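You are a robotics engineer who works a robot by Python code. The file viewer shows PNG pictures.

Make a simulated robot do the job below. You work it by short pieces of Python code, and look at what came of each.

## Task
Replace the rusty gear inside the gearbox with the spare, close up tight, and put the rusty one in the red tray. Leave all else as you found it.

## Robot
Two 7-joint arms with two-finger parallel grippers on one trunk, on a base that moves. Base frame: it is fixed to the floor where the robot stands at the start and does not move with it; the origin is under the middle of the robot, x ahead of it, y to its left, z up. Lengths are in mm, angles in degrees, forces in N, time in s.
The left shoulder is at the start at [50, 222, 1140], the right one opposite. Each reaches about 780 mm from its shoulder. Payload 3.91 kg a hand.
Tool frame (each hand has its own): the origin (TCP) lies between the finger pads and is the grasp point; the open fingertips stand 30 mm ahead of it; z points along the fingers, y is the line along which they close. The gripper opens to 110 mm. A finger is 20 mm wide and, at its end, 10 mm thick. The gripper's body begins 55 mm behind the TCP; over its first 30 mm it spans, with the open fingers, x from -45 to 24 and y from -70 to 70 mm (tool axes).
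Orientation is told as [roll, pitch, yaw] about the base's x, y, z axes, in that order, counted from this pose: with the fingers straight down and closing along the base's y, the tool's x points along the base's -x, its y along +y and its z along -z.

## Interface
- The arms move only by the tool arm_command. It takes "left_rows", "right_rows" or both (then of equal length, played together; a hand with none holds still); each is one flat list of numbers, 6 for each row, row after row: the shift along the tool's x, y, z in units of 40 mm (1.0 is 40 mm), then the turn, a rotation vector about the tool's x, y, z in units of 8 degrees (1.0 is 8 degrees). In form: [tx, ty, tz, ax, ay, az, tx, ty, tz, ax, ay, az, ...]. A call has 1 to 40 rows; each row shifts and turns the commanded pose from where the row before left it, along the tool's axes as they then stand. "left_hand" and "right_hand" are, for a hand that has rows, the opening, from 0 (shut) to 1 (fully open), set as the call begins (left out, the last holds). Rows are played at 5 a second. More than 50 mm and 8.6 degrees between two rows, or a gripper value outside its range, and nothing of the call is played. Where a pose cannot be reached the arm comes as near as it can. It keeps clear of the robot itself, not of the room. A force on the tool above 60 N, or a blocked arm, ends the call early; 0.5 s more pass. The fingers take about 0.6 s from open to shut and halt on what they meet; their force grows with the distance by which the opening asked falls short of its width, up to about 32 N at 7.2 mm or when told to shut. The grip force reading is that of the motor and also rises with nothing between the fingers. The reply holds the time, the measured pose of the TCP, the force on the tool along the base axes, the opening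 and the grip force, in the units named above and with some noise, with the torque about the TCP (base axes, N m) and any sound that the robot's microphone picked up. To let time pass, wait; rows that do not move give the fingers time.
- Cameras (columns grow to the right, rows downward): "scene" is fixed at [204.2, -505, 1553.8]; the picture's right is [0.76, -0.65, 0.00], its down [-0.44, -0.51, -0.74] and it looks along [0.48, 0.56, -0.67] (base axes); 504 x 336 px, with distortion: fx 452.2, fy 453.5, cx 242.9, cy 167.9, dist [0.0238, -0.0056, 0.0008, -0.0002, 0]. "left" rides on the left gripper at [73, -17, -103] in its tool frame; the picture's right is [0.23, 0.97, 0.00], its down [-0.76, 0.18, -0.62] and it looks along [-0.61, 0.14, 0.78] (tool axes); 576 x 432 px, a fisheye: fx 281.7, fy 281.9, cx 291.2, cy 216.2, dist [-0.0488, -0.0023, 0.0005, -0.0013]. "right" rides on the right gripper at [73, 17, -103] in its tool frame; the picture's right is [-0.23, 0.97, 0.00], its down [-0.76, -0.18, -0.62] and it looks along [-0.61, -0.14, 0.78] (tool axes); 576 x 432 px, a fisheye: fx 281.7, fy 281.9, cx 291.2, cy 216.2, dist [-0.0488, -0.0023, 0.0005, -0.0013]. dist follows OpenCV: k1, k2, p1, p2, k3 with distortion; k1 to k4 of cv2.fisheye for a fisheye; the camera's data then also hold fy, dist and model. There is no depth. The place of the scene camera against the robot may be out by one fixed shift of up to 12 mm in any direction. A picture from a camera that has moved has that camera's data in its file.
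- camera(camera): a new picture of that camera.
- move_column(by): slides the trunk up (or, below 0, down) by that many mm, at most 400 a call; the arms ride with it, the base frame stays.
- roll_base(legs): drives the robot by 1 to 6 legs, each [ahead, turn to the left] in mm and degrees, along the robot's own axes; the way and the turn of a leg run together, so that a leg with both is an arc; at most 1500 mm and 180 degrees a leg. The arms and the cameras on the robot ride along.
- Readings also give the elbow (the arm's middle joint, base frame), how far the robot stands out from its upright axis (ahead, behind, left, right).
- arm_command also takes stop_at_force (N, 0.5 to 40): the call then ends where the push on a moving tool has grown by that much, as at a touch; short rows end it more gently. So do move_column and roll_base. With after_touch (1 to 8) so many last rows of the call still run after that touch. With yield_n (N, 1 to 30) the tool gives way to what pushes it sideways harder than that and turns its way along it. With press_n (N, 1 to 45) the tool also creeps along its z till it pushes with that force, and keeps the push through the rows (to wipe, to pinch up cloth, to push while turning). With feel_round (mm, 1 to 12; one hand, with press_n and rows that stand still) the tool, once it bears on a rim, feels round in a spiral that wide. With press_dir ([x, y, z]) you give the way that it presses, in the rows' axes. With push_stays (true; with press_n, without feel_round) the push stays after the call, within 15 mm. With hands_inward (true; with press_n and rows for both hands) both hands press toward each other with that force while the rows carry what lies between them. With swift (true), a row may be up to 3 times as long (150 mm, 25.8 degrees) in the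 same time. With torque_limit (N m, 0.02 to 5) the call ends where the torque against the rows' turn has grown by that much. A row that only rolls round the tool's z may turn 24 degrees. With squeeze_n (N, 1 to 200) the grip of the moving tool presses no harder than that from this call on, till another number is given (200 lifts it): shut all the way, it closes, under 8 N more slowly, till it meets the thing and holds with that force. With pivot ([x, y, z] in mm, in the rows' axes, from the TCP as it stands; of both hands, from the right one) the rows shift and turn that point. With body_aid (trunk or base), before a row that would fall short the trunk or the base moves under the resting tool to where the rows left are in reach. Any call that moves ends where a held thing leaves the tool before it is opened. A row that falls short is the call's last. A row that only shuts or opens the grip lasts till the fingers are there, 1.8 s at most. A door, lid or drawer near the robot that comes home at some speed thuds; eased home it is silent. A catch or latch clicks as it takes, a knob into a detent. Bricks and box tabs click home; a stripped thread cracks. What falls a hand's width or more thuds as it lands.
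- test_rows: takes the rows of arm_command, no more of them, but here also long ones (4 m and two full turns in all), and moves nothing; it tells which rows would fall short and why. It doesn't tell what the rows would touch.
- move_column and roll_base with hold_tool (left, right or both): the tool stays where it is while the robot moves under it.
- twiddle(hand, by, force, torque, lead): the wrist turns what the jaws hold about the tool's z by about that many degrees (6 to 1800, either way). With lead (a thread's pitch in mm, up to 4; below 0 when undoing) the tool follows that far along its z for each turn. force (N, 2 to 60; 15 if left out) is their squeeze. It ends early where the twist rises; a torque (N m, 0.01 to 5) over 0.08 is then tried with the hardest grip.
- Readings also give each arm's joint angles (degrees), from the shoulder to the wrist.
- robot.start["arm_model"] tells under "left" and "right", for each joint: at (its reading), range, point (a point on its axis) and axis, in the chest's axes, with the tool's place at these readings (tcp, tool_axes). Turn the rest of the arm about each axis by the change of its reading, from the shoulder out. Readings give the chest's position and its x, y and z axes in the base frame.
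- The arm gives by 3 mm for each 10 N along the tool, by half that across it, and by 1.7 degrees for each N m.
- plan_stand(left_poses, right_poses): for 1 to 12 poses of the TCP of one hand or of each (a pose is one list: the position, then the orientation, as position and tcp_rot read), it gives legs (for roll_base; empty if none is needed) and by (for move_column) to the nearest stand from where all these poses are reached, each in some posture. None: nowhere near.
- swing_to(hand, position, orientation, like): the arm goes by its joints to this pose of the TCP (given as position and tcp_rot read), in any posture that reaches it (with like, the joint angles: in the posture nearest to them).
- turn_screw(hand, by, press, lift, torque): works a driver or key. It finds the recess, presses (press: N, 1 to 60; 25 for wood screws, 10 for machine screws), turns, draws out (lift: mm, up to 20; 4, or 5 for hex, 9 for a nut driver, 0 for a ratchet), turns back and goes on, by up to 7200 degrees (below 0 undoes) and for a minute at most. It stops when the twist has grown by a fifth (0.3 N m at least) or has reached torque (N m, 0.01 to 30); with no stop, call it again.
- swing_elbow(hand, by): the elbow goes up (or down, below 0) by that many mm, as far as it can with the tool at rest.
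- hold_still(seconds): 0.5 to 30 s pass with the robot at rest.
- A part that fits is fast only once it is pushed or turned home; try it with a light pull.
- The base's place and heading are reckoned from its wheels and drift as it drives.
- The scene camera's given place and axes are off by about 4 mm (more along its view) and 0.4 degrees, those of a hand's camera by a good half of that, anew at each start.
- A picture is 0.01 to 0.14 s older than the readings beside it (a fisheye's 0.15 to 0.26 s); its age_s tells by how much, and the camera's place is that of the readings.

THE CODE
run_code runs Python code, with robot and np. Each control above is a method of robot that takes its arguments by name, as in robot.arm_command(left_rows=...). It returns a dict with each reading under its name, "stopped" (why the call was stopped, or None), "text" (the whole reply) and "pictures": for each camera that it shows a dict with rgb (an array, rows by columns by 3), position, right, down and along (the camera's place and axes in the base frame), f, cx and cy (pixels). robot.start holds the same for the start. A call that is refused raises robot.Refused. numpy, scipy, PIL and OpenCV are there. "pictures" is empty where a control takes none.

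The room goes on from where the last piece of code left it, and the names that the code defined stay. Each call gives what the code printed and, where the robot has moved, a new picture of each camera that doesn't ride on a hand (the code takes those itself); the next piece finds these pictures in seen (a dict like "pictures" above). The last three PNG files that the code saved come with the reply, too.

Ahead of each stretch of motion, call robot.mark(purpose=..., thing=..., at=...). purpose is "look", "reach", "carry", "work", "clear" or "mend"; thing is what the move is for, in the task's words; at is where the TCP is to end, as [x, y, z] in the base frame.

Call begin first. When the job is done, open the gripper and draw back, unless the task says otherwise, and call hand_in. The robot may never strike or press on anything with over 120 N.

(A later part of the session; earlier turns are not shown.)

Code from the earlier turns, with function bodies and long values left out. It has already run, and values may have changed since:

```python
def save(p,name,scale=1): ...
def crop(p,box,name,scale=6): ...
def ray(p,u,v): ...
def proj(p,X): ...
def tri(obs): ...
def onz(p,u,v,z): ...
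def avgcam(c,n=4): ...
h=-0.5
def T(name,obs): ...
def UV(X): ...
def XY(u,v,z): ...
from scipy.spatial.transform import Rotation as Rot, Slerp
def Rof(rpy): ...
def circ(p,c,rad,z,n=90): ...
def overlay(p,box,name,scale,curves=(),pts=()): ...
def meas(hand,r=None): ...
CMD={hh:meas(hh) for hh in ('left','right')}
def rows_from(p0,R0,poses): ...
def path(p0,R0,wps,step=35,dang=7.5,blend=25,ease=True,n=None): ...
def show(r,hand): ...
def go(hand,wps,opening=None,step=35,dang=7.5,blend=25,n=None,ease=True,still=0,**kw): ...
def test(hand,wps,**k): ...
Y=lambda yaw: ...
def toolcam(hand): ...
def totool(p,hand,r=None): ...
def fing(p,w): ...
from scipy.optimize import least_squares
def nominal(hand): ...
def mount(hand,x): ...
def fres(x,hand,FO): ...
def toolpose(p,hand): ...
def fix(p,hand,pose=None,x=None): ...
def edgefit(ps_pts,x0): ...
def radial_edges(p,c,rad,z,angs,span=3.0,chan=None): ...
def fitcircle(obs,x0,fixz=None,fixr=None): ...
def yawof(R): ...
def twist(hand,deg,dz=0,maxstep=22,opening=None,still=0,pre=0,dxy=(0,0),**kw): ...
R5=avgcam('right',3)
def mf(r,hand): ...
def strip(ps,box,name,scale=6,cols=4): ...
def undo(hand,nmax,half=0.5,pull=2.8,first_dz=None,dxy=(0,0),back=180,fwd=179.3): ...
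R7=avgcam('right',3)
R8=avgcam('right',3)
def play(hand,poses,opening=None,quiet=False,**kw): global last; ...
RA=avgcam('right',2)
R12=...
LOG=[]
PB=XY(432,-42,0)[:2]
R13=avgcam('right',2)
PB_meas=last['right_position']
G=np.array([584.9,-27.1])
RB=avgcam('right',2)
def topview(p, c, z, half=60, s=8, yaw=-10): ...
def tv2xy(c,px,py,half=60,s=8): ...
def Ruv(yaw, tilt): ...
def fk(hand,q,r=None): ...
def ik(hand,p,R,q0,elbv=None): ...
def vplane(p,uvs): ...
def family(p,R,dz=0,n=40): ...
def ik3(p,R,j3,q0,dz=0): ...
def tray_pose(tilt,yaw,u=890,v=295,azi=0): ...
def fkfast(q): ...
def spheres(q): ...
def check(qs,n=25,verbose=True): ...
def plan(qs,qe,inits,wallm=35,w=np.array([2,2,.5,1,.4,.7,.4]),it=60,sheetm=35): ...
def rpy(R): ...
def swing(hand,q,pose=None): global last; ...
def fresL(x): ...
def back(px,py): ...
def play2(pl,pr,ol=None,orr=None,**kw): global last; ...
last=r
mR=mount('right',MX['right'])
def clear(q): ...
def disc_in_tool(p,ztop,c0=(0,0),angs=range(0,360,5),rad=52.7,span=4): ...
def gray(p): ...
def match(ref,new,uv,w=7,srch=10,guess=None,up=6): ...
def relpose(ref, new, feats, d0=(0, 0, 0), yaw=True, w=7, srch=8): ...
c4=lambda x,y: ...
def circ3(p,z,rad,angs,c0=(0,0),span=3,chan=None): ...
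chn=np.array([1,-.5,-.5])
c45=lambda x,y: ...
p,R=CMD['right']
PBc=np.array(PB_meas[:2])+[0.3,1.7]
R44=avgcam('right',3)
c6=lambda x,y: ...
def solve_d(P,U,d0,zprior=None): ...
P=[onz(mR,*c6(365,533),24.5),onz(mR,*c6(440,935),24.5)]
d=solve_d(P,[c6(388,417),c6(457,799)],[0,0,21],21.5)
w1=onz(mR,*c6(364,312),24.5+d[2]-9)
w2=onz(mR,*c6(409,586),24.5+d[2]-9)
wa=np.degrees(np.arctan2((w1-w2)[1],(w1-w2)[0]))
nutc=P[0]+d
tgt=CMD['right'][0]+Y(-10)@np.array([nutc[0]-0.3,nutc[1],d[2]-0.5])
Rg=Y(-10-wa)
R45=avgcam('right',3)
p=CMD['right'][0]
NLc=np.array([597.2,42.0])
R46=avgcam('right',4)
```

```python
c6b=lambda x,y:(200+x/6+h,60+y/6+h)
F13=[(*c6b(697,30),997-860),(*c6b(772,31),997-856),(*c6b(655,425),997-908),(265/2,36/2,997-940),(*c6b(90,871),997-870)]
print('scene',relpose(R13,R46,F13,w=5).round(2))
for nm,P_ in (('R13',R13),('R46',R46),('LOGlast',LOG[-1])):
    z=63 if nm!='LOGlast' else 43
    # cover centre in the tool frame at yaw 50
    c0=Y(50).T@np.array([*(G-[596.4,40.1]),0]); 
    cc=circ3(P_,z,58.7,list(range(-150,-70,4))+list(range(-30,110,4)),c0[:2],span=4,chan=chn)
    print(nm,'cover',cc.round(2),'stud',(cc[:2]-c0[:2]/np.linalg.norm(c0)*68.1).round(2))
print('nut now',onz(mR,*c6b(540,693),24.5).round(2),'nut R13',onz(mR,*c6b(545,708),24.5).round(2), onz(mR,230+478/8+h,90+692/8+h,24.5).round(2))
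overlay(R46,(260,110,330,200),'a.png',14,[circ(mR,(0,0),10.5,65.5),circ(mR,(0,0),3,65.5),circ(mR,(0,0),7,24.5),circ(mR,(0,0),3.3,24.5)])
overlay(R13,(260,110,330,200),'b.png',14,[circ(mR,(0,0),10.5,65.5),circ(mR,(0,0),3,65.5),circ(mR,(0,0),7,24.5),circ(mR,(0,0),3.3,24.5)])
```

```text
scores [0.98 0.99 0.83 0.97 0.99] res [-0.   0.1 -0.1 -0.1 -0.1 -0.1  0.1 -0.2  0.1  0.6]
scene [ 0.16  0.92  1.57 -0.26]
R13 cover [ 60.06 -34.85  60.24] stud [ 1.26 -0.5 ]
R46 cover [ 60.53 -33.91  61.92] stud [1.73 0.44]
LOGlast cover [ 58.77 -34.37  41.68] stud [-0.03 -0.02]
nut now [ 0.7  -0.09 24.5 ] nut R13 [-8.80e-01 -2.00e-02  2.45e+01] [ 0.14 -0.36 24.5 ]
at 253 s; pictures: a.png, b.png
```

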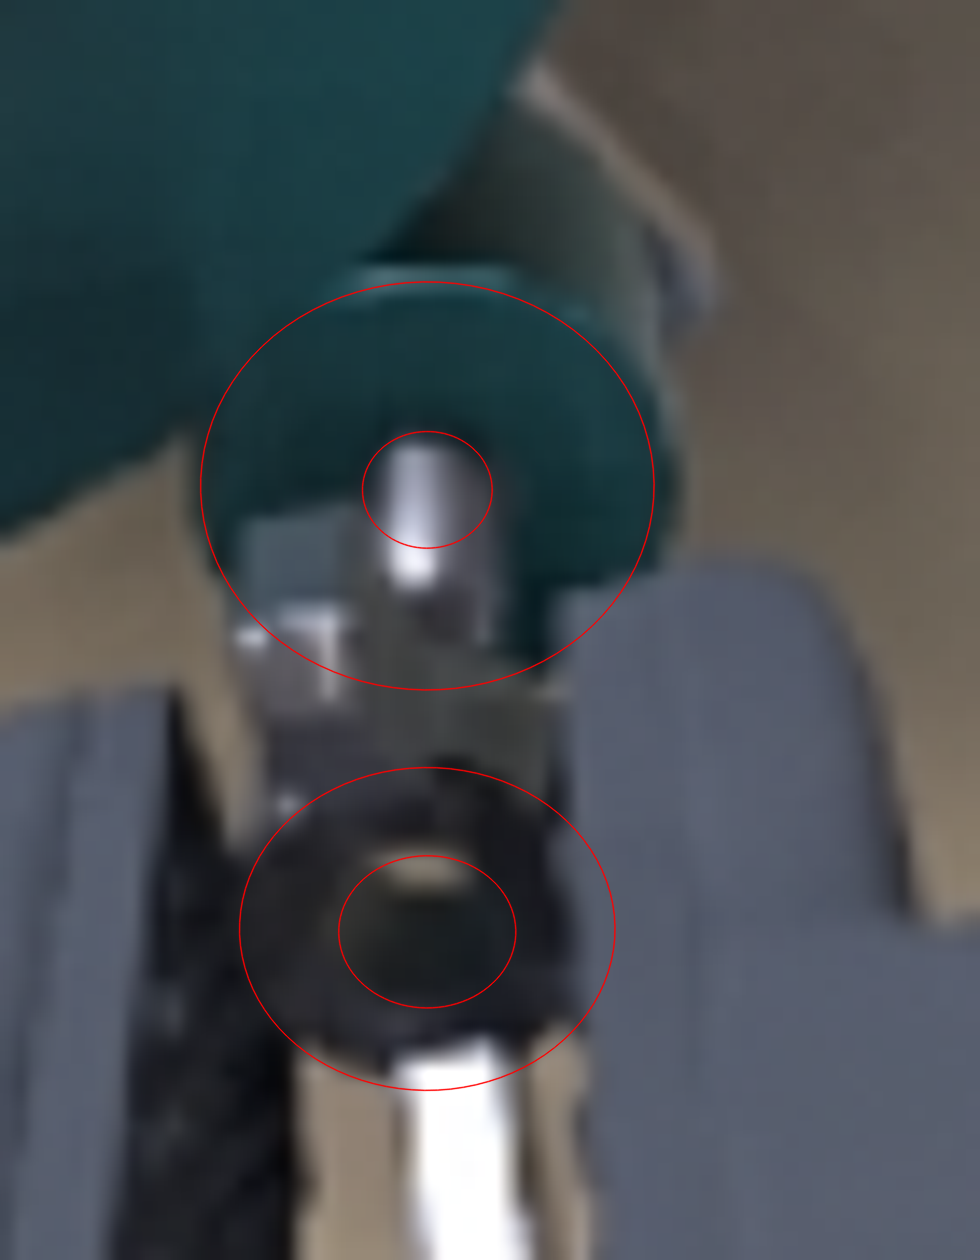

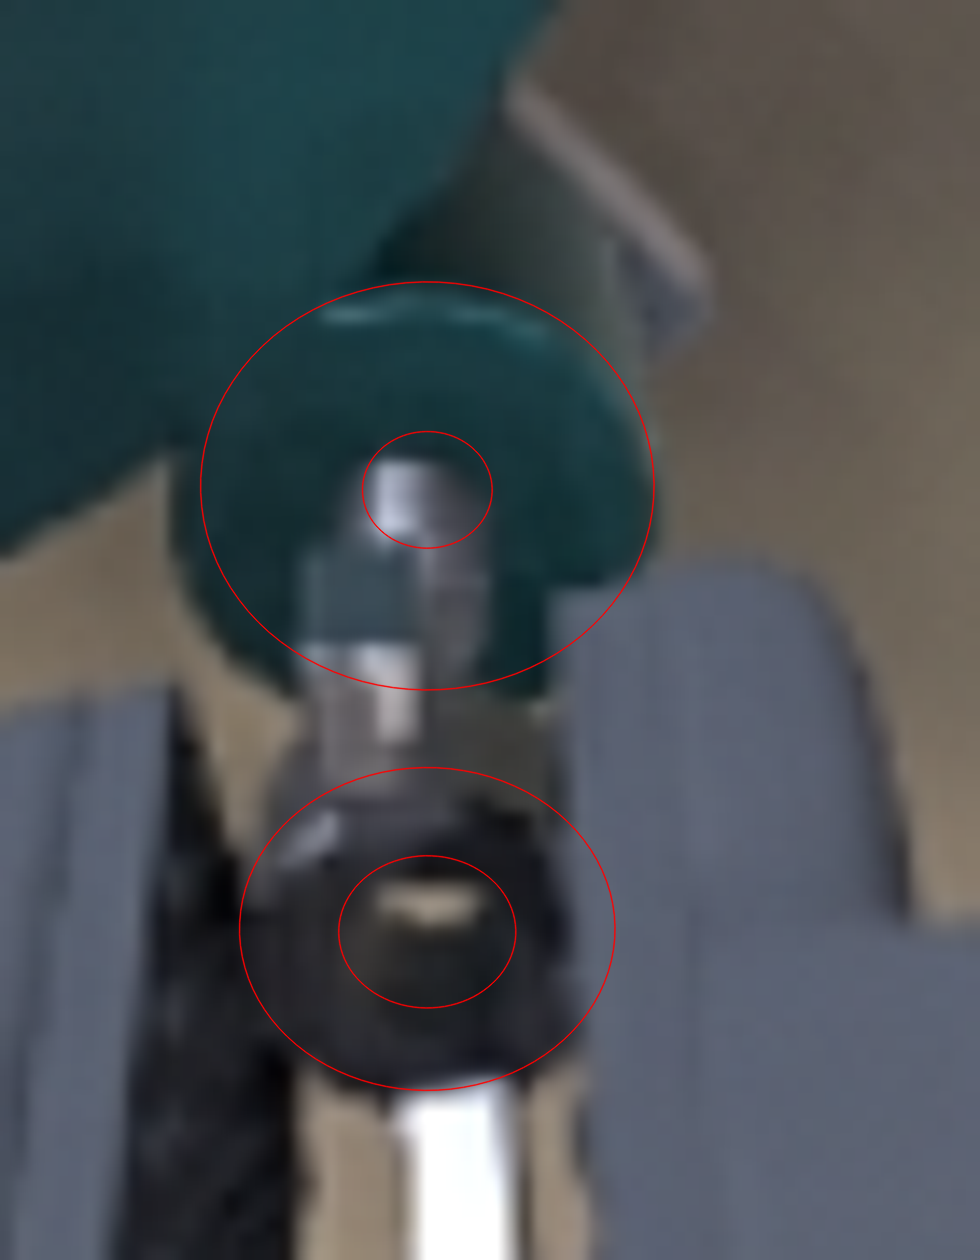

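```python
p=CMD['right'][0]+Y(50)@np.array([0.0,0.65,0]); z0=last['right_position'][2]
robot.mark(purpose='work',thing='left wing nut of the gearbox',at=list(p+[0,0,-23]))
ps=[(p+[0,0,-d_],Y(50)) for d_ in [4,8,11,13,15,17,19,21,23,25,27,29]]
r=play('right',ps,stop_at_force=6)
if r['stopped']: CMD['right']=(np.array([p[0],p[1],r['right_position'][2]]),Y(50))
print('went down',z0-r['right_position'][2])
R47=avgcam('right',4)
def studL(P_,z,yaw=50):
    c0=Y(yaw).T@np.array([*(G-[596.4,40.1]),0]); cc=circ3(P_,z,58.7,list(range(-150,-70,4))+list(range(-30,110,4)),c0[:2],span=4,chan=chn)
    return np.array([*(cc[:2]-c0[:2]/np.linalg.norm(c0)*68.1),cc[2]]).round(2)
print(studL(R47,40),[studL(q,38) for q in LOG[-3:]],studL(R12,34))
strip([R47,LOG[-1],LOG[-2]],(255,105,330,220),'a.png',7,3)
```

```text
right t 256.3 p [596.8, 40.5, 973.6] rot [0.0, -0.1, 49.9] F [-0.4, 0.1, 0.3] M [-0.07, -0.04, -0.03] open 12.7 gf 31.9 stop stopped in row 12 (right hand): the force on the tool changed by as much as was asked; the commanded pose now lies on the row's line, as far along as the tool got
   q [90.8, -8.0, -85.0, 77.2, -90.3, 94.8, -154.3] elbow uv [ 540. -142. 1138.] cmd err [ 0.  -1.8 -0. ]
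    ["right joints allow a turn about the tool's z of: [320.0, -10.0]", "stopped in row 12 (right hand): the force on the tool changed by as much as was asked; the commanded pose now lies on the row's line, as far along as the tool got"]
went down 23.399999999999977
[ 1.57 -0.09 38.14] [array([-0.77, -0.09, 37.55]), array([-0.79, -0.51, 38.68]), array([ 0.14, -0.08, 41.71])] [-0.29 -0.45 32.89]
at 256 s; pictures: scene, a.png
```

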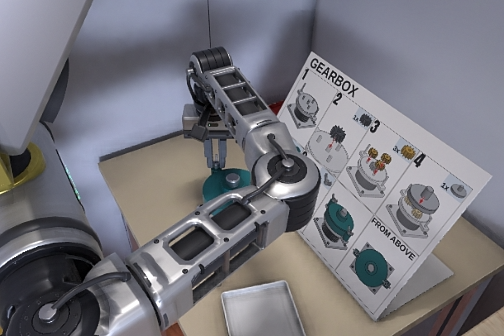

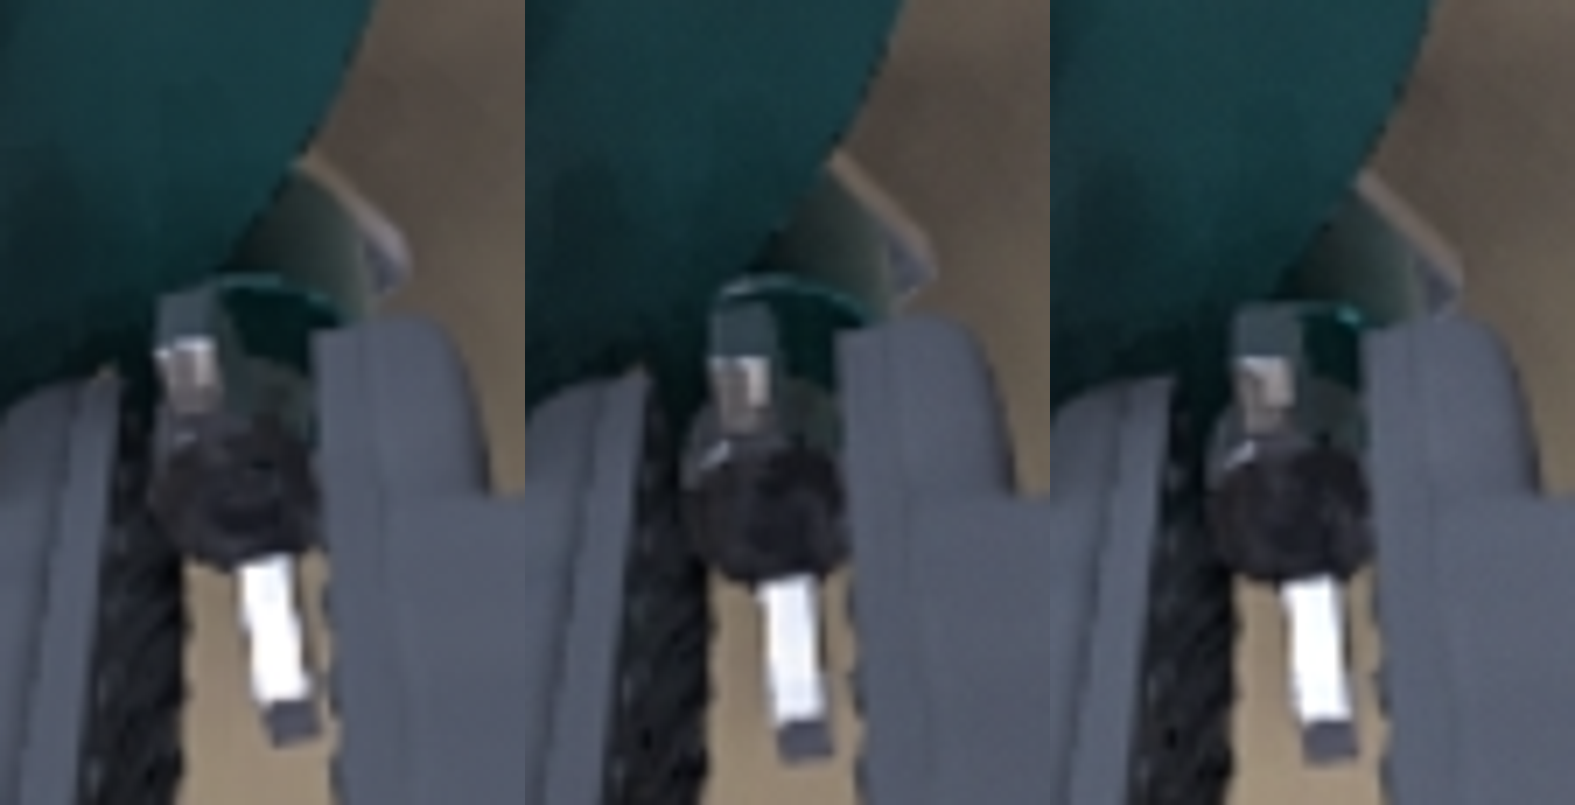

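```python
def stroke(deg,dz,e=0.0,push=0.0,maxstep=22,opening=None,pre=0,still=0,dxy=(0,0),**kw):
    p,R=CMD['right']; n=max(3,int(np.ceil(abs(deg)/maxstep+1.0)))
    w=np.ones(n); w[0]=w[-1]=.5; f=np.cumsum(w)/w.sum(); ev=np.array([e,0,0]); c=p+R@ev
    ps=[(p,R)]*pre
    for k,t in enumerate(f):
        Rt_=Rot.from_euler('z',deg*t,degrees=True).as_matrix()@R
        ps.append((c-Rt_@ev+np.array([dxy[0]*t,dxy[1]*t,dz*t-push*min(1,(k+1)/2)]),Rt_))
    r=play('right',ps+[ps[-1]]*still,opening,quiet=True,**kw)
    if r['stopped']:
        ym=r['right_tcp_rot'][2]; CMD['right']=(np.array([p[0],p[1],r['right_position'][2]]),Y(ym))
    return r
def rep(i,r):
    print(i,r['t'],'cmd',CMD['right'][0].round(2),r['right_position'],r['right_tcp_rot'],'F',r.get('right_mean force',r['right_wrist_force']),'M',r['right_moment'],'open',r['right_opening'],r['stopped'],[l for l in r['text'].split('\n') if not l.startswith(('t:','left','right','trunk','robot x','stands','chest','stopped'))])
LOG2=[]
def screw(nmax,push=1.6,dxy=(0,0),first_up=None,tl=0.25):
    for i in range(nmax):
        r=stroke(179.7,push if (first_up is None or i) else first_up,opening=42,pre=1,dxy=dxy if i==0 else (0,0))
        if r['stopped']: rep('back',r); return r
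        r=stroke(-179.7,-0.5,push=push,opening=0,pre=2,still=2,torque_limit=tl); rep(i,r); LOG2.append(robot.camera(camera='right')['pictures']['right'])
        if r['stopped']: return r
    return r
r=stroke(-180,-0.5,e=0.65,push=1.8,maxstep=16,still=2,torque_limit=0.25); rep('first',r)
LOG2.append(robot.camera(camera='right')['pictures']['right'])
if not r['stopped']:
    r=screw(2,dxy=tuple(-0.65*Y(50)[:2,0]),first_up=1.8)
strip(LOG2[-4:],(255,105,330,220),'a.png',5,4)
```

```text
first 259.3 cmd [595.87  41.42 971.3 ] [595.3, 39.6, 973.8] [0.2, 0.0, -129.9] F [-0.36, -0.55, 4.23] M [-0.02, 0.0, 0.03] open 12.7 None []
0 266.2 cmd [596.28  41.92 971.  ] [596.3, 40.0, 972.4] [0.0, 0.0, -130.1] F [-1.97, 0.92, 3.77] M [-0.11, 0.0, 0.04] open 12.7 None []
1 272.9 cmd [596.28  41.92 970.5 ] [596.4, 40.0, 972.1] [0.0, 0.2, -130.3] F [0.82, 2.23, 3.66] M [0.08, -0.09, 0.01] open 12.9 None []
at 273 s; pictures: scene, a.png
```

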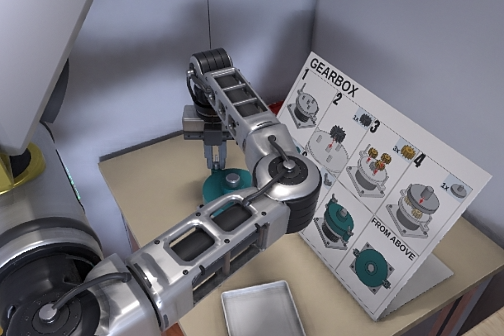

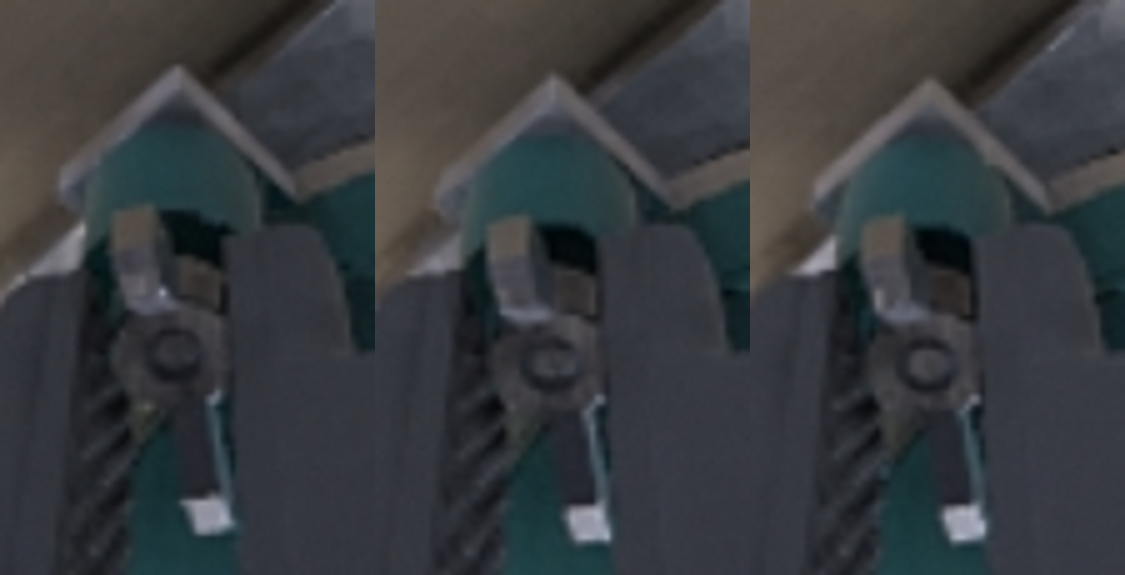

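```python
r=screw(8,dxy=(0.0,0.15))
strip(LOG2[-4:],(255,105,330,220),'a.png',5,4)
```

```text
0 279.4 cmd [596.28  42.07 970.  ] [595.3, 40.0, 971.4] [0.1, 0.2, -130.3] F [1.77, 0.5, 4.36] M [0.11, -0.02, 0.05] open 12.9 None []
1 285.8 cmd [596.28  42.07 969.5 ] [595.0, 39.3, 970.0] [0.2, 0.3, -130.2] F [1.68, 1.59, 3.69] M [0.05, 0.04, -0.02] open 12.6 None []
2 292.2 cmd [596.28  42.07 969.  ] [596.7, 39.5, 969.9] [0.0, 0.2, -130.2] F [1.93, 1.39, 4.96] M [0.02, -0.08, 0.01] open 12.8 None []
3 299.1 cmd [596.28  42.07 968.5 ] [596.7, 39.4, 969.4] [0.0, -0.1, -130.1] F [0.15, -0.46, 2.84] M [0.0, 0.01, 0.01] open 12.7 None []
4 305.2 cmd [596.28  42.07 968.  ] [596.8, 39.6, 969.6] [0.1, 0.3, -130.0] F [0.63, 2.72, 4.65] M [0.05, 0.01, 0.01] open 12.7 None []
5 310.5 cmd [596.28  42.07 967.9 ] [596.2, 41.1, 967.9] [0.1, 0.0, -9.8] F [1.5, 1.5, 0.2] M [0.03, 0.03, -0.08] open 12.5 stopped in row 7 (right hand): the torque grew by the amount asked; the commanded pose is now the measured one []
at 311 s; pictures: scene, a.png
```

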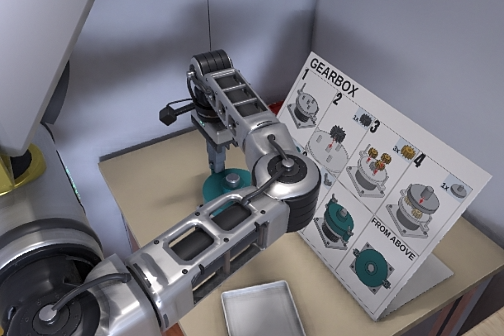

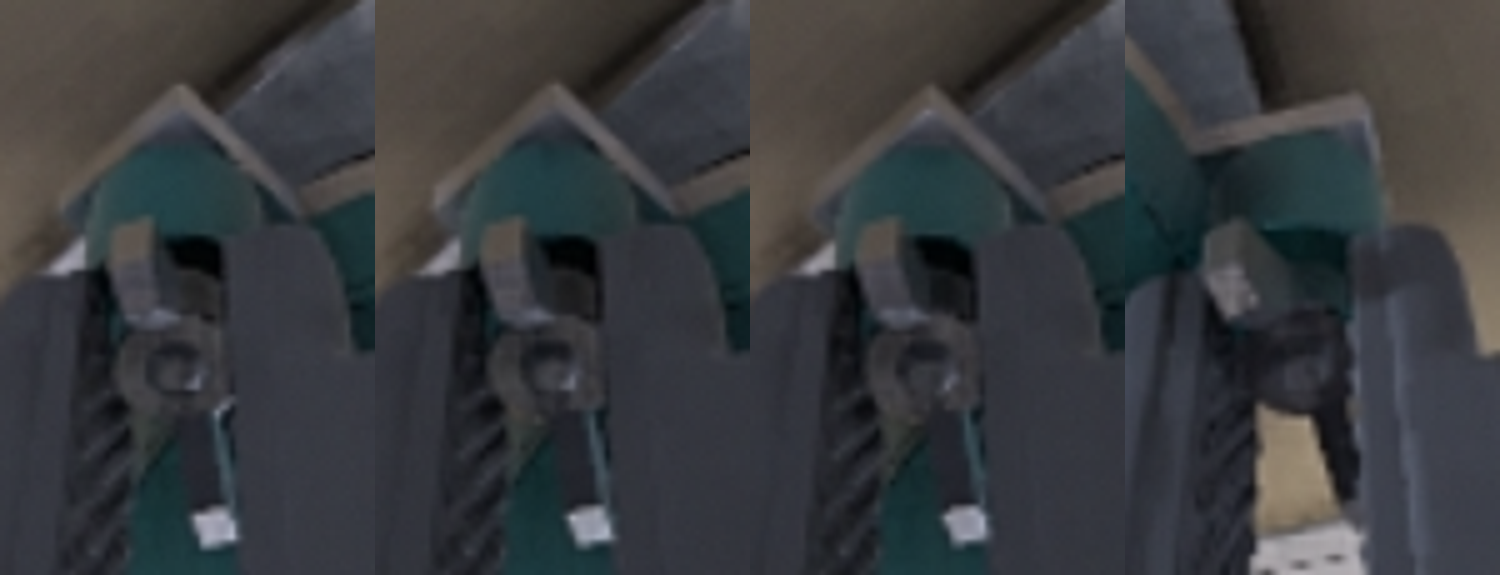

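```python
def wingang(P_):
    return P_
r=stroke(-30,0,maxstep=3.5,still=2,torque_limit=0.6); rep('snug',r)
LOG2.append(avgcam('right',2))
strip(LOG2[-2:],(245,105,340,220),'a.png',8,2)
```

```text
snug 313.6 cmd [596.28  42.07 968.1 ] [596.1, 38.8, 968.1] [0.1, 0.0, -33.1] F [-0.6, 1.1, -0.6] M [0.01, 0.03, 0.01] open 12.1 stopped in row 9 (right hand): the torque grew by the amount asked; the commanded pose is now the measured one []
at 314 s; pictures: scene, a.png
```

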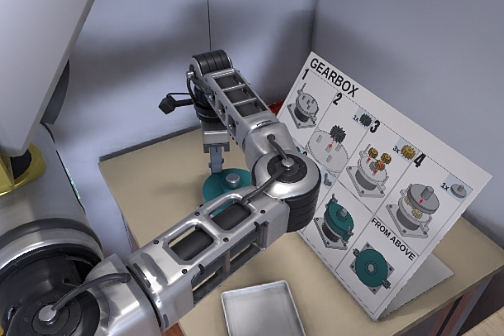

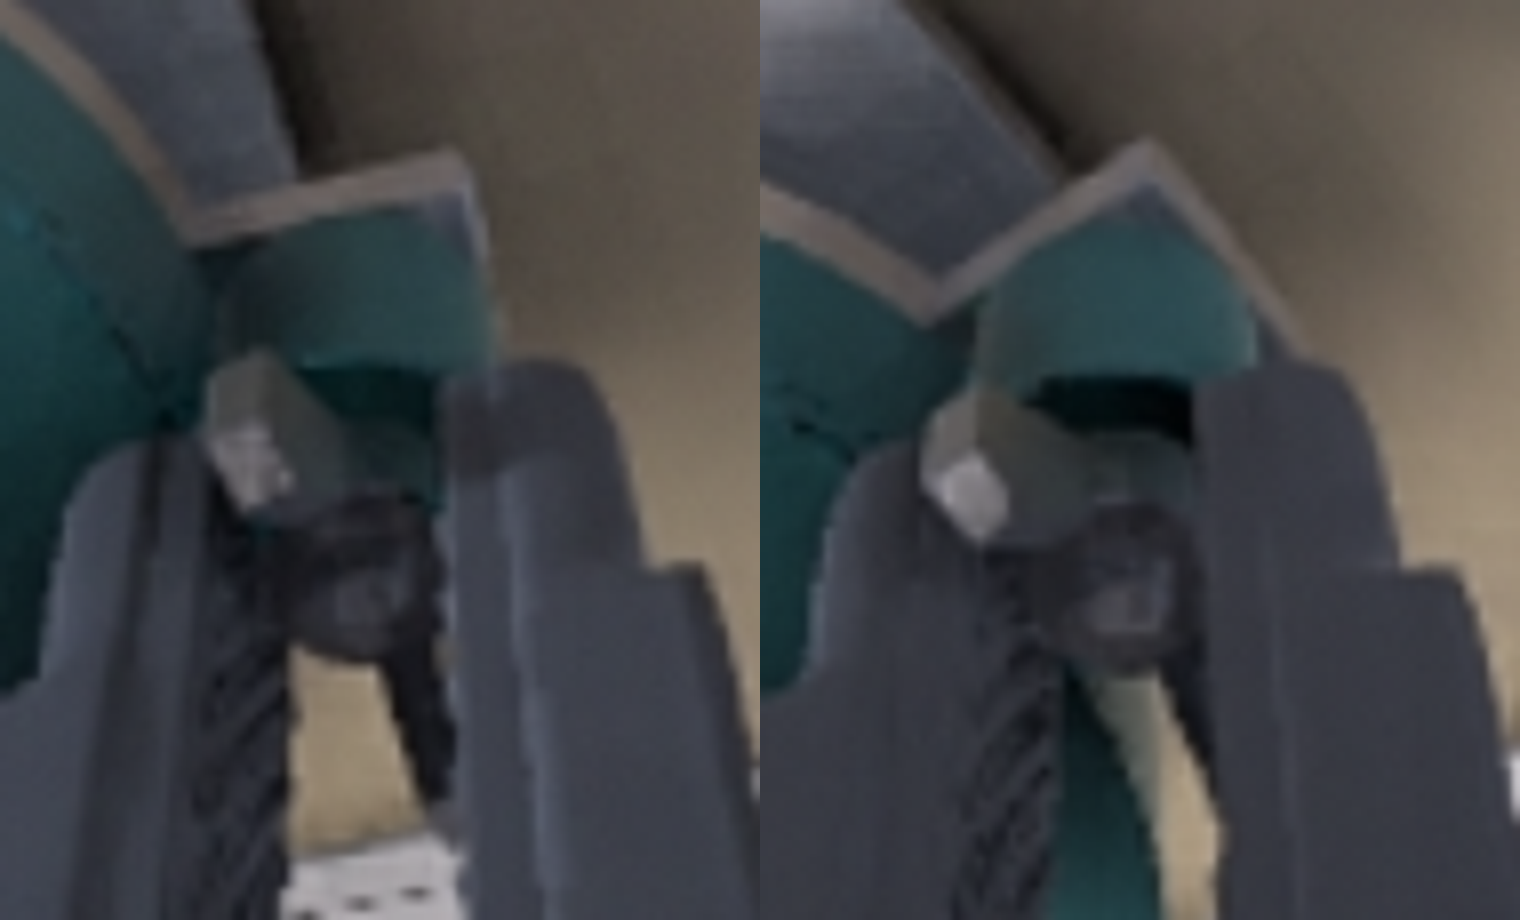

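```python
c8=lambda x,y:(245+x/8+h,105+y/8+h)
for nm,wp_,cp,yaw in (('stop',(250,462),(355,582),-9.8),('snug',(212,495),(358,588),-33.1)):
    w=onz(mR,*c8(*wp_),15.5); c=onz(mR,*c8(*cp),24.5); a=np.degrees(np.arctan2((w-c)[1],(w-c)[0])); print(nm,(w-c).round(1),a.round(1),'wing azimuth',(yaw-a).round(1))
w=onz(mR,255+(890-750)/5+h,105+292/5+h,15.5); c=onz(mR,255+(925-750)/5+h,105+365/5+h,24.5); print('before',np.degrees(np.arctan2((w-c)[1],(w-c)[0])))
```

```text
stop [14.7 -2.8 -9. ] -10.9 wing azimuth 1.1
snug [13.5 -5.7 -9. ] -22.7 wing azimuth -10.4
before -0.36842037802019767
at 314 s; pictures: none, as the robot has not moved
```

```python
CMD['right']=(np.array(last['right_position']),Rof(last['right_tcp_rot']))
p,R=CMD['right']
robot.mark(purpose='clear',thing='left wing nut of the gearbox',at=list(p+[0,0,40]))
r=play('right',[CMD['right']],opening=32,quiet=True)
r=go('right',[(p+[0,0,28],None)],n=3,quiet=True)
R48=avgcam('right',3); crop(R48,(230,90,360,220),'b.png',8)
PAc=np.array([466.0,-130.8])
robot.mark(purpose='reach',thing='right wing nut of the gearbox',at=[*PAc,903])
r=go('right',[(p+[0,0,48],Y(-30)),([*PAc,1008],Y(-10)),([*PAc,903],Y(-10))],blend=22,still=1)
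R49=avgcam('right',3)
crop(R49,(230,90,360,220),'a.png',8); save(R49,'right.png',2)
```

```text
right t 317.9 p [465.4, -130.1, 903.2] rot [-0.3, 0.0, -10.2] F [0.3, -0.2, -0.3] M [0.0, -0.04, 0.01] open 32.5 gf 0.1 stop None
   q [80.0, 29.8, -89.2, 129.8, -99.4, 92.5, -79.6] elbow uv [ 512. -334. 1083.] cmd err [-0.6  0.7  0.2]
    ["right joints allow a turn about the tool's z of: [250.0, -90.0]"]
at 318 s; pictures: scene, b.png, a.png, right.png
```

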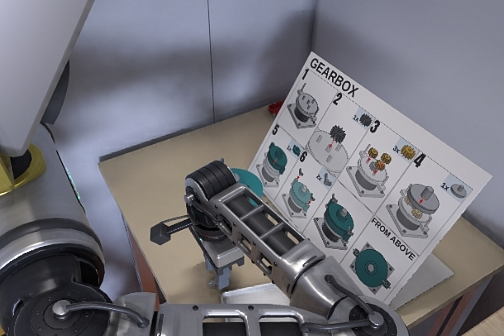

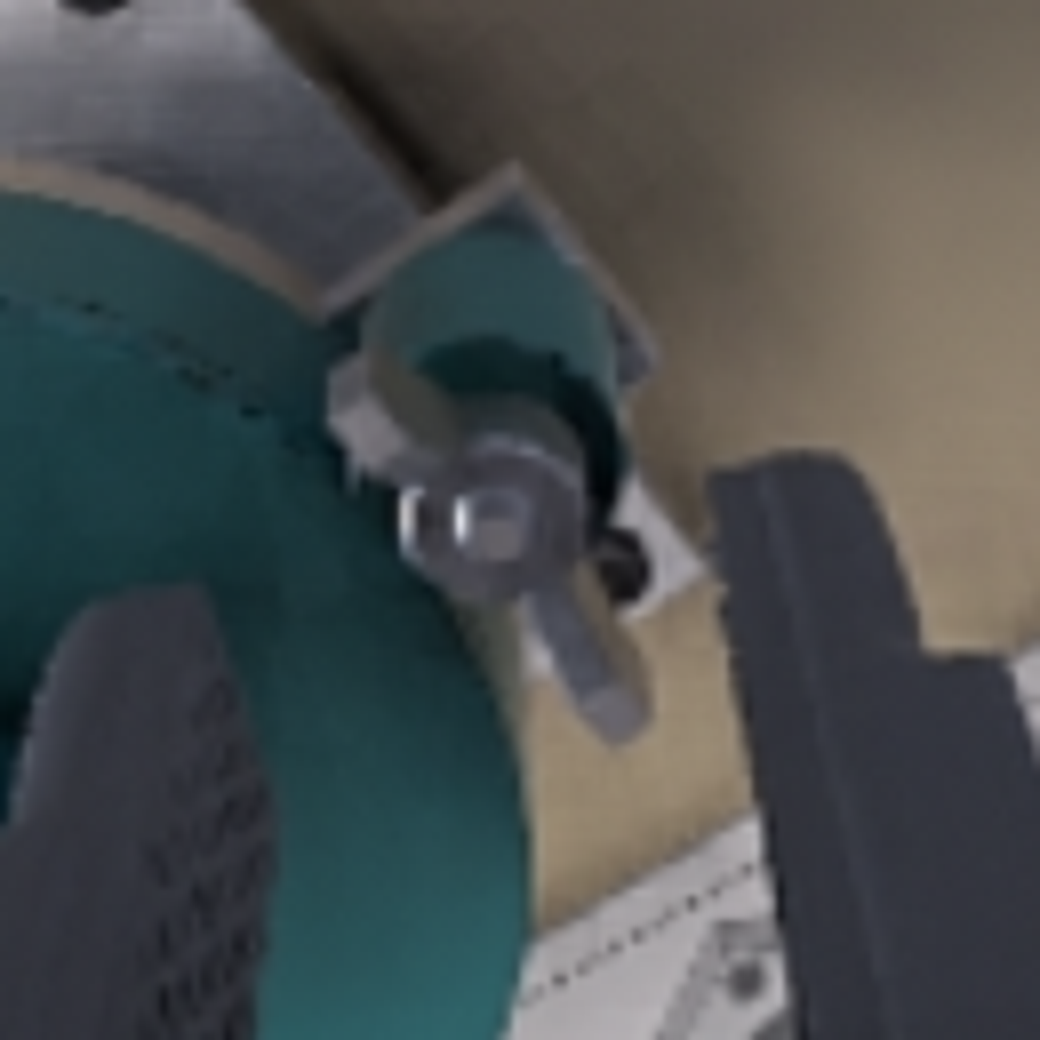

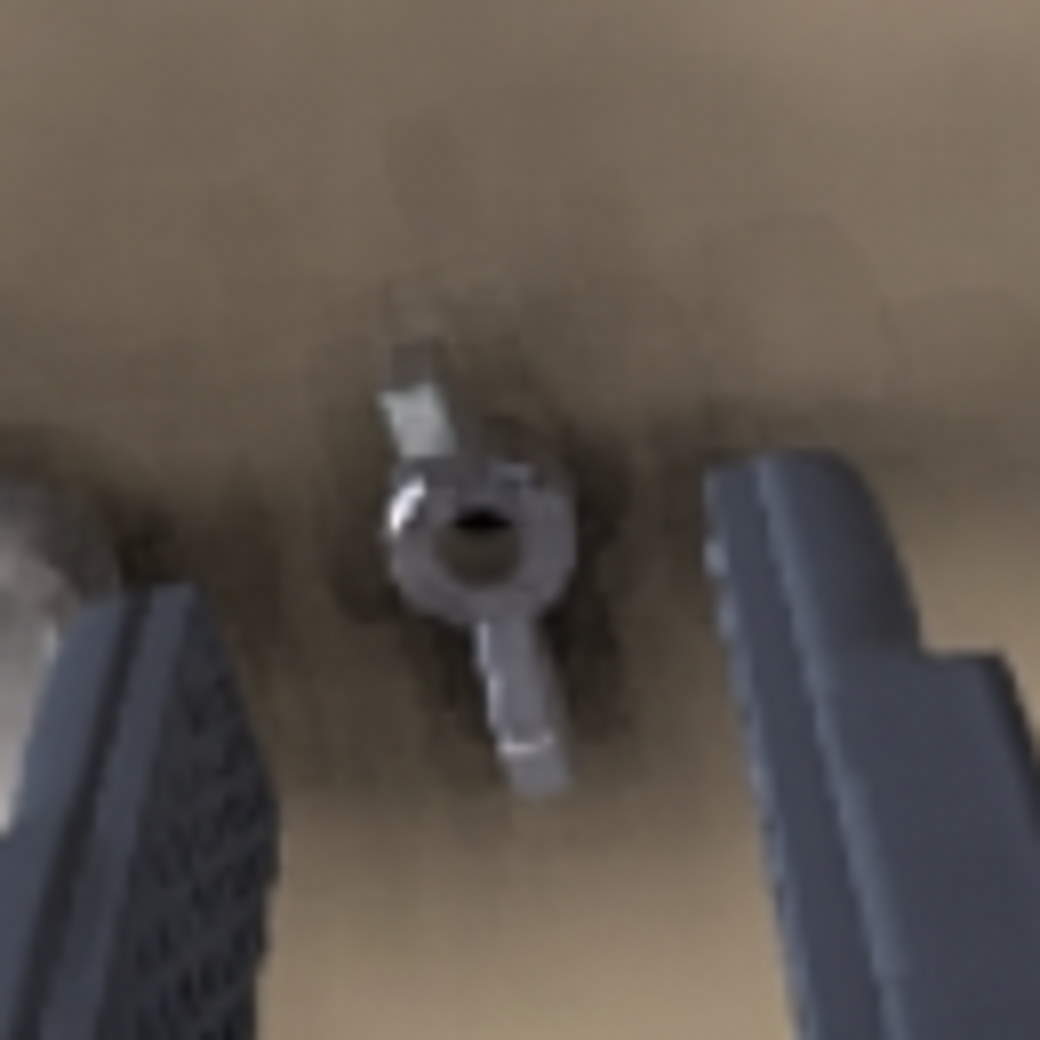

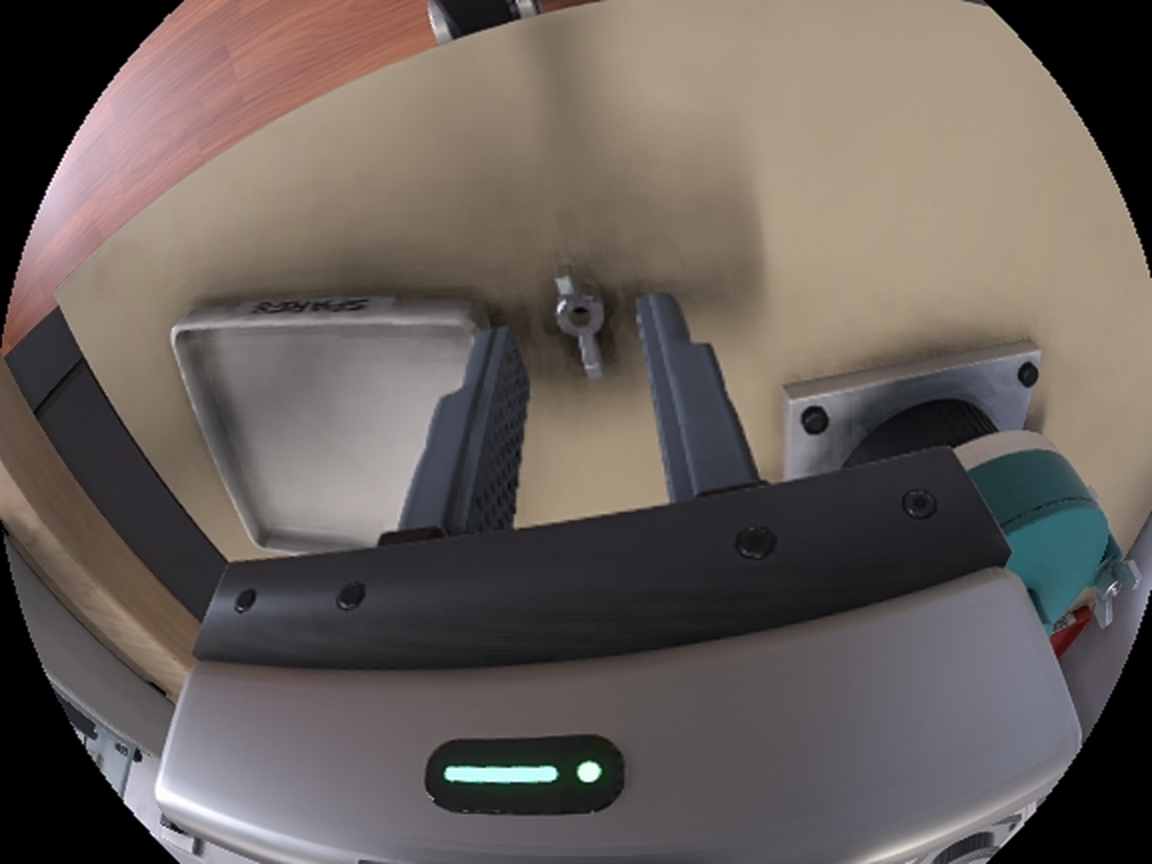

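```python
c88=lambda x,y:(230+x/8+h,90+y/8+h)
Pn=onz(mR,*c88(481,705),24.0)
FR8=[(812/2,428/2,897-860),(1026/2,383/2,897-860),(170/2,330/2,897-866),(785/2,397/2,897-856)]
dA=relpose(R8,RA,FR8,d0=(0,0,-17),w=5); dB=relpose(R8,R49,FR8,d0=(0,0,6),w=5); print(dA.round(2),dB.round(2))
dz=dB[2]-dA[2]; n=onz(mR,*c88(481,547),24.0+dz); print(Pn,n,dz)
dz=float(np.clip(dz,21,24))
tgt=CMD['right'][0]+Y(-10)@np.array([n[0]+0.3,n[1],dz-0.7])
r=go('right',[(tgt+[0,0,12],None),(tgt,None)],opening=26,step=10,blend=4)
r=play('right',[CMD['right']]*2,opening=0)
R50=avgcam('right',3); crop(R50,(230,90,360,220),'c.png',8)
if 11.5<r['right_opening']<14.5:
    p=CMD['right'][0]; NRc=np.array([574.2,-95.0])
    robot.mark(purpose='carry',thing='right wing nut of the gearbox',at=[*NRc,973])
    r=go('right',[(p+[0,0,125],Y(12)),([*NRc,1010],Y(46)),([*NRc,996],Y(50))],blend=30,still=1)
    R51=avgcam('right',4)
    cs=[circ(mR,(0,0),10.5,65),circ(mR,(0,0),3,65),circ(mR,(0,0),7,24.5),circ(mR,(0,0),3.3,24.5)]
    overlay(R51,(260,110,330,200),'a.png',12,cs); overlay(R7,(260,110,330,200),'b.png',12,cs)
```

```text
scores [0.59 0.96 0.96 0.94] res [-0.  -0.  -0.5 -0.3 -0.1 -0.   0.3  0.3]
scores [0.93 0.99 0.98 0.98] res [-0.  -0.  -0.5 -0.2 -0.1 -0.   0.3  0.1]
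[  1.12   0.29 -20.68  -0.46] [ 0.12  0.53  2.58 -0.89]
[-0.58133313 -0.33030833 24.        ] [-0.64882354 -0.37277323 47.26942063] 23.269420625610913
right t 319.3 p [466.0, -130.2, 879.6] rot [-0.3, 0.0, -10.2] F [0.3, 0.0, 0.0] M [0.01, 0.01, 0.0] open 26.3 gf 0.1 stop None
   q [77.5, 30.0, -91.8, 128.9, -103.4, 90.7, -80.3] elbow uv [ 511. -335. 1068.] cmd err [-0.3  1.  -0.8]
    ["right joints allow a turn about the tool's z of: [260.0, -90.0]"]
right t 320.0 p [466.0, -130.2, 879.4] rot [-0.3, 0.0, -10.2] F [0.3, 0.2, -1.0] M [0.02, -0.05, -0.01] open 12.9 gf 32.0 stop None
   q [77.5, 30.0, -91.8, 128.9, -103.4, 90.7, -80.3] elbow uv [ 511. -332. 1074.] cmd err [-0.3  1.  -1. ]
    ['left_mean force: [0.19, -0.22, 0.01]', 'right_mean force: [0.15, 0.06, -0.02]', "right joints allow a turn about the tool's z of: [260.0, -90.0]"]
right t 322.7 p [573.4, -93.6, 994.8] rot [0.0, 0.1, 49.8] F [0.1, 0.6, -0.6] M [-0.04, -0.02, 0.03] open 12.9 gf 31.9 stop None
   q [92.6, 17.8, -82.6, 101.8, -85.8, 97.7, -154.9] elbow uv [ 536. -273. 1149.] cmd err [-0.8  1.4 -1.2]
    ["right joints allow a turn about the tool's z of: [330.0, -10.0]"]
at 323 s; pictures: scene, c.png, a.png, b.png
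```

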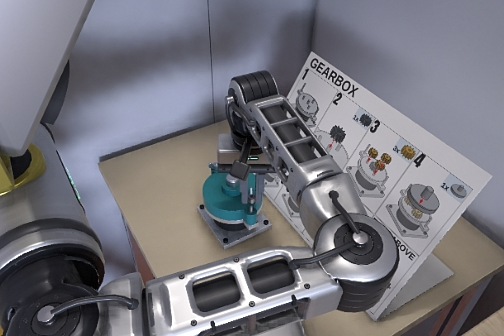

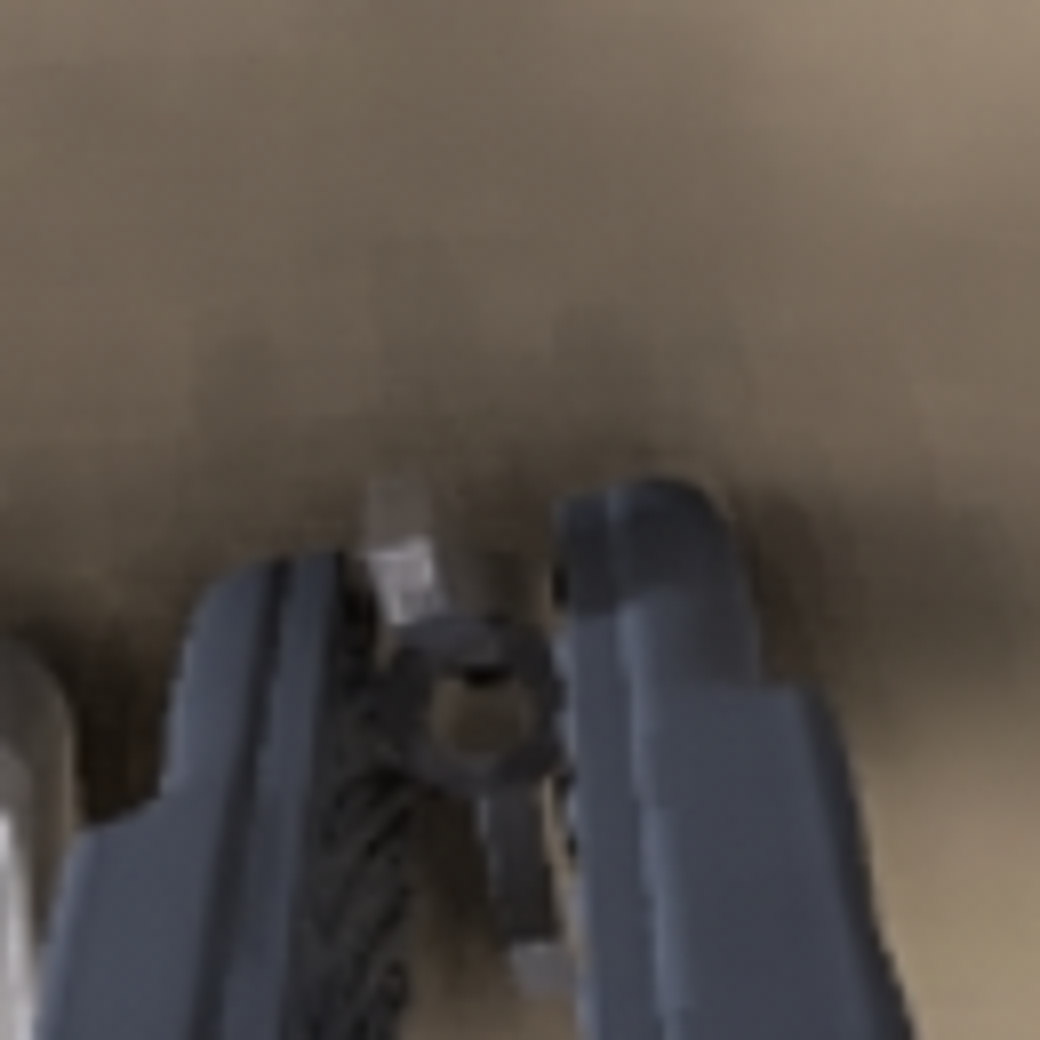

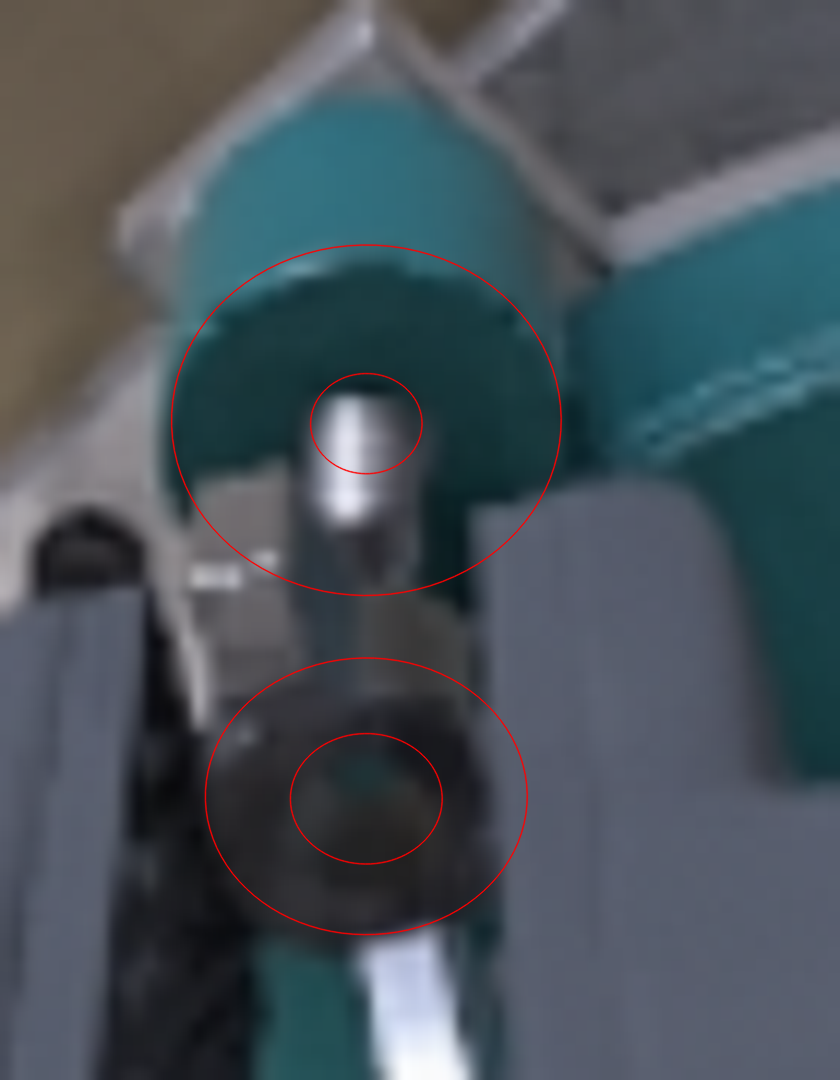

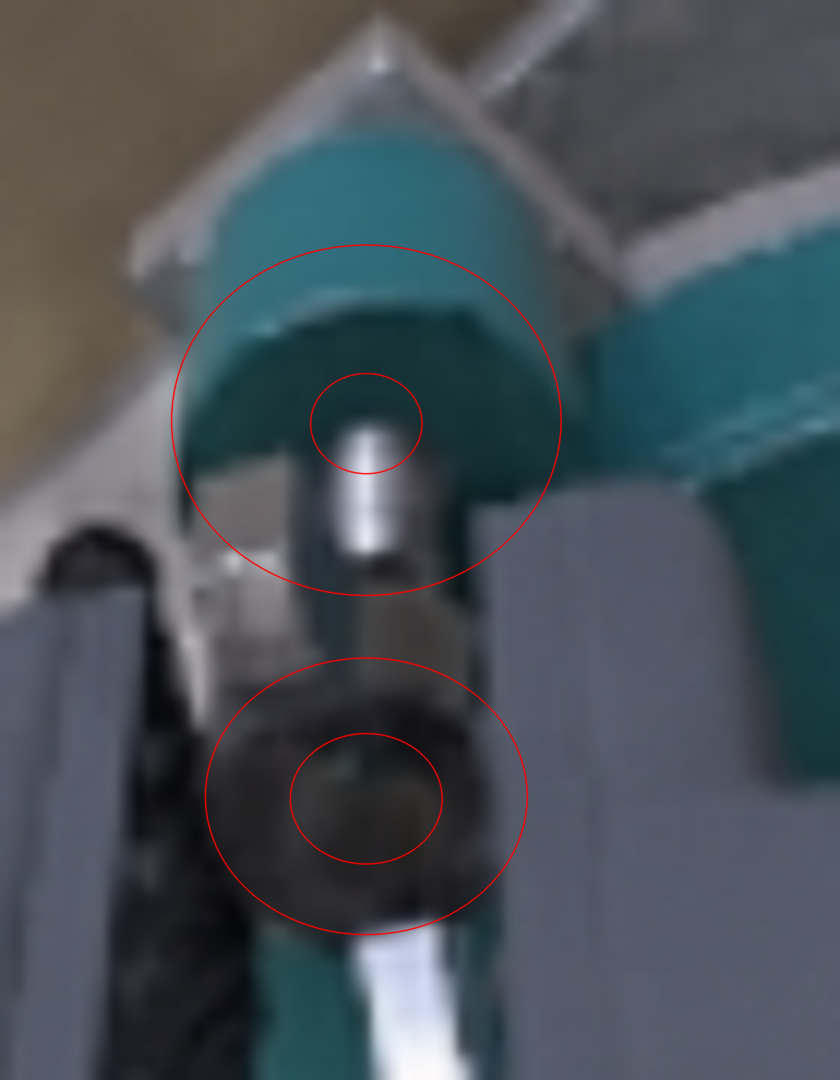

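```python
p=CMD['right'][0]+Y(50)@np.array([0.0,-0.05,0]); z0=last['right_position'][2]
robot.mark(purpose='work',thing='right wing nut of the gearbox',at=list(p+[0,0,-23]))
ps=[(p+[0,0,-d_],Y(50)) for d_ in [4,8,11,13,15,17,19,21,23,25,27,29]]
r=play('right',ps,stop_at_force=6)
if r['stopped']: CMD['right']=(np.array([p[0],p[1],r['right_position'][2]]),Y(50))
print('went down',z0-r['right_position'][2])
R52=avgcam('right',4)
strip([R52,R5],(255,105,330,220),'a.png',8,2)
```

```text
right t 325.8 p [573.1, -93.4, 971.4] rot [0.0, 0.1, 49.7] F [-0.8, -0.1, 0.6] M [-0.02, 0.01, 0.0] open 12.9 gf 32.1 stop stopped in row 12 (right hand): the force on the tool changed by as much as was asked; the commanded pose now lies on the row's line, as far along as the tool got
   q [90.2, 18.1, -84.5, 102.6, -88.5, 95.6, -154.8] elbow uv [ 533. -276. 1134.] cmd err [-1.1  1.6 -0. ]
    ["right joints allow a turn about the tool's z of: [330.0, -10.0]", "stopped in row 12 (right hand): the force on the tool changed by as much as was asked; the commanded pose now lies on the row's line, as far along as the tool got"]
went down 23.399999999999977
at 326 s; pictures: scene, a.png
```

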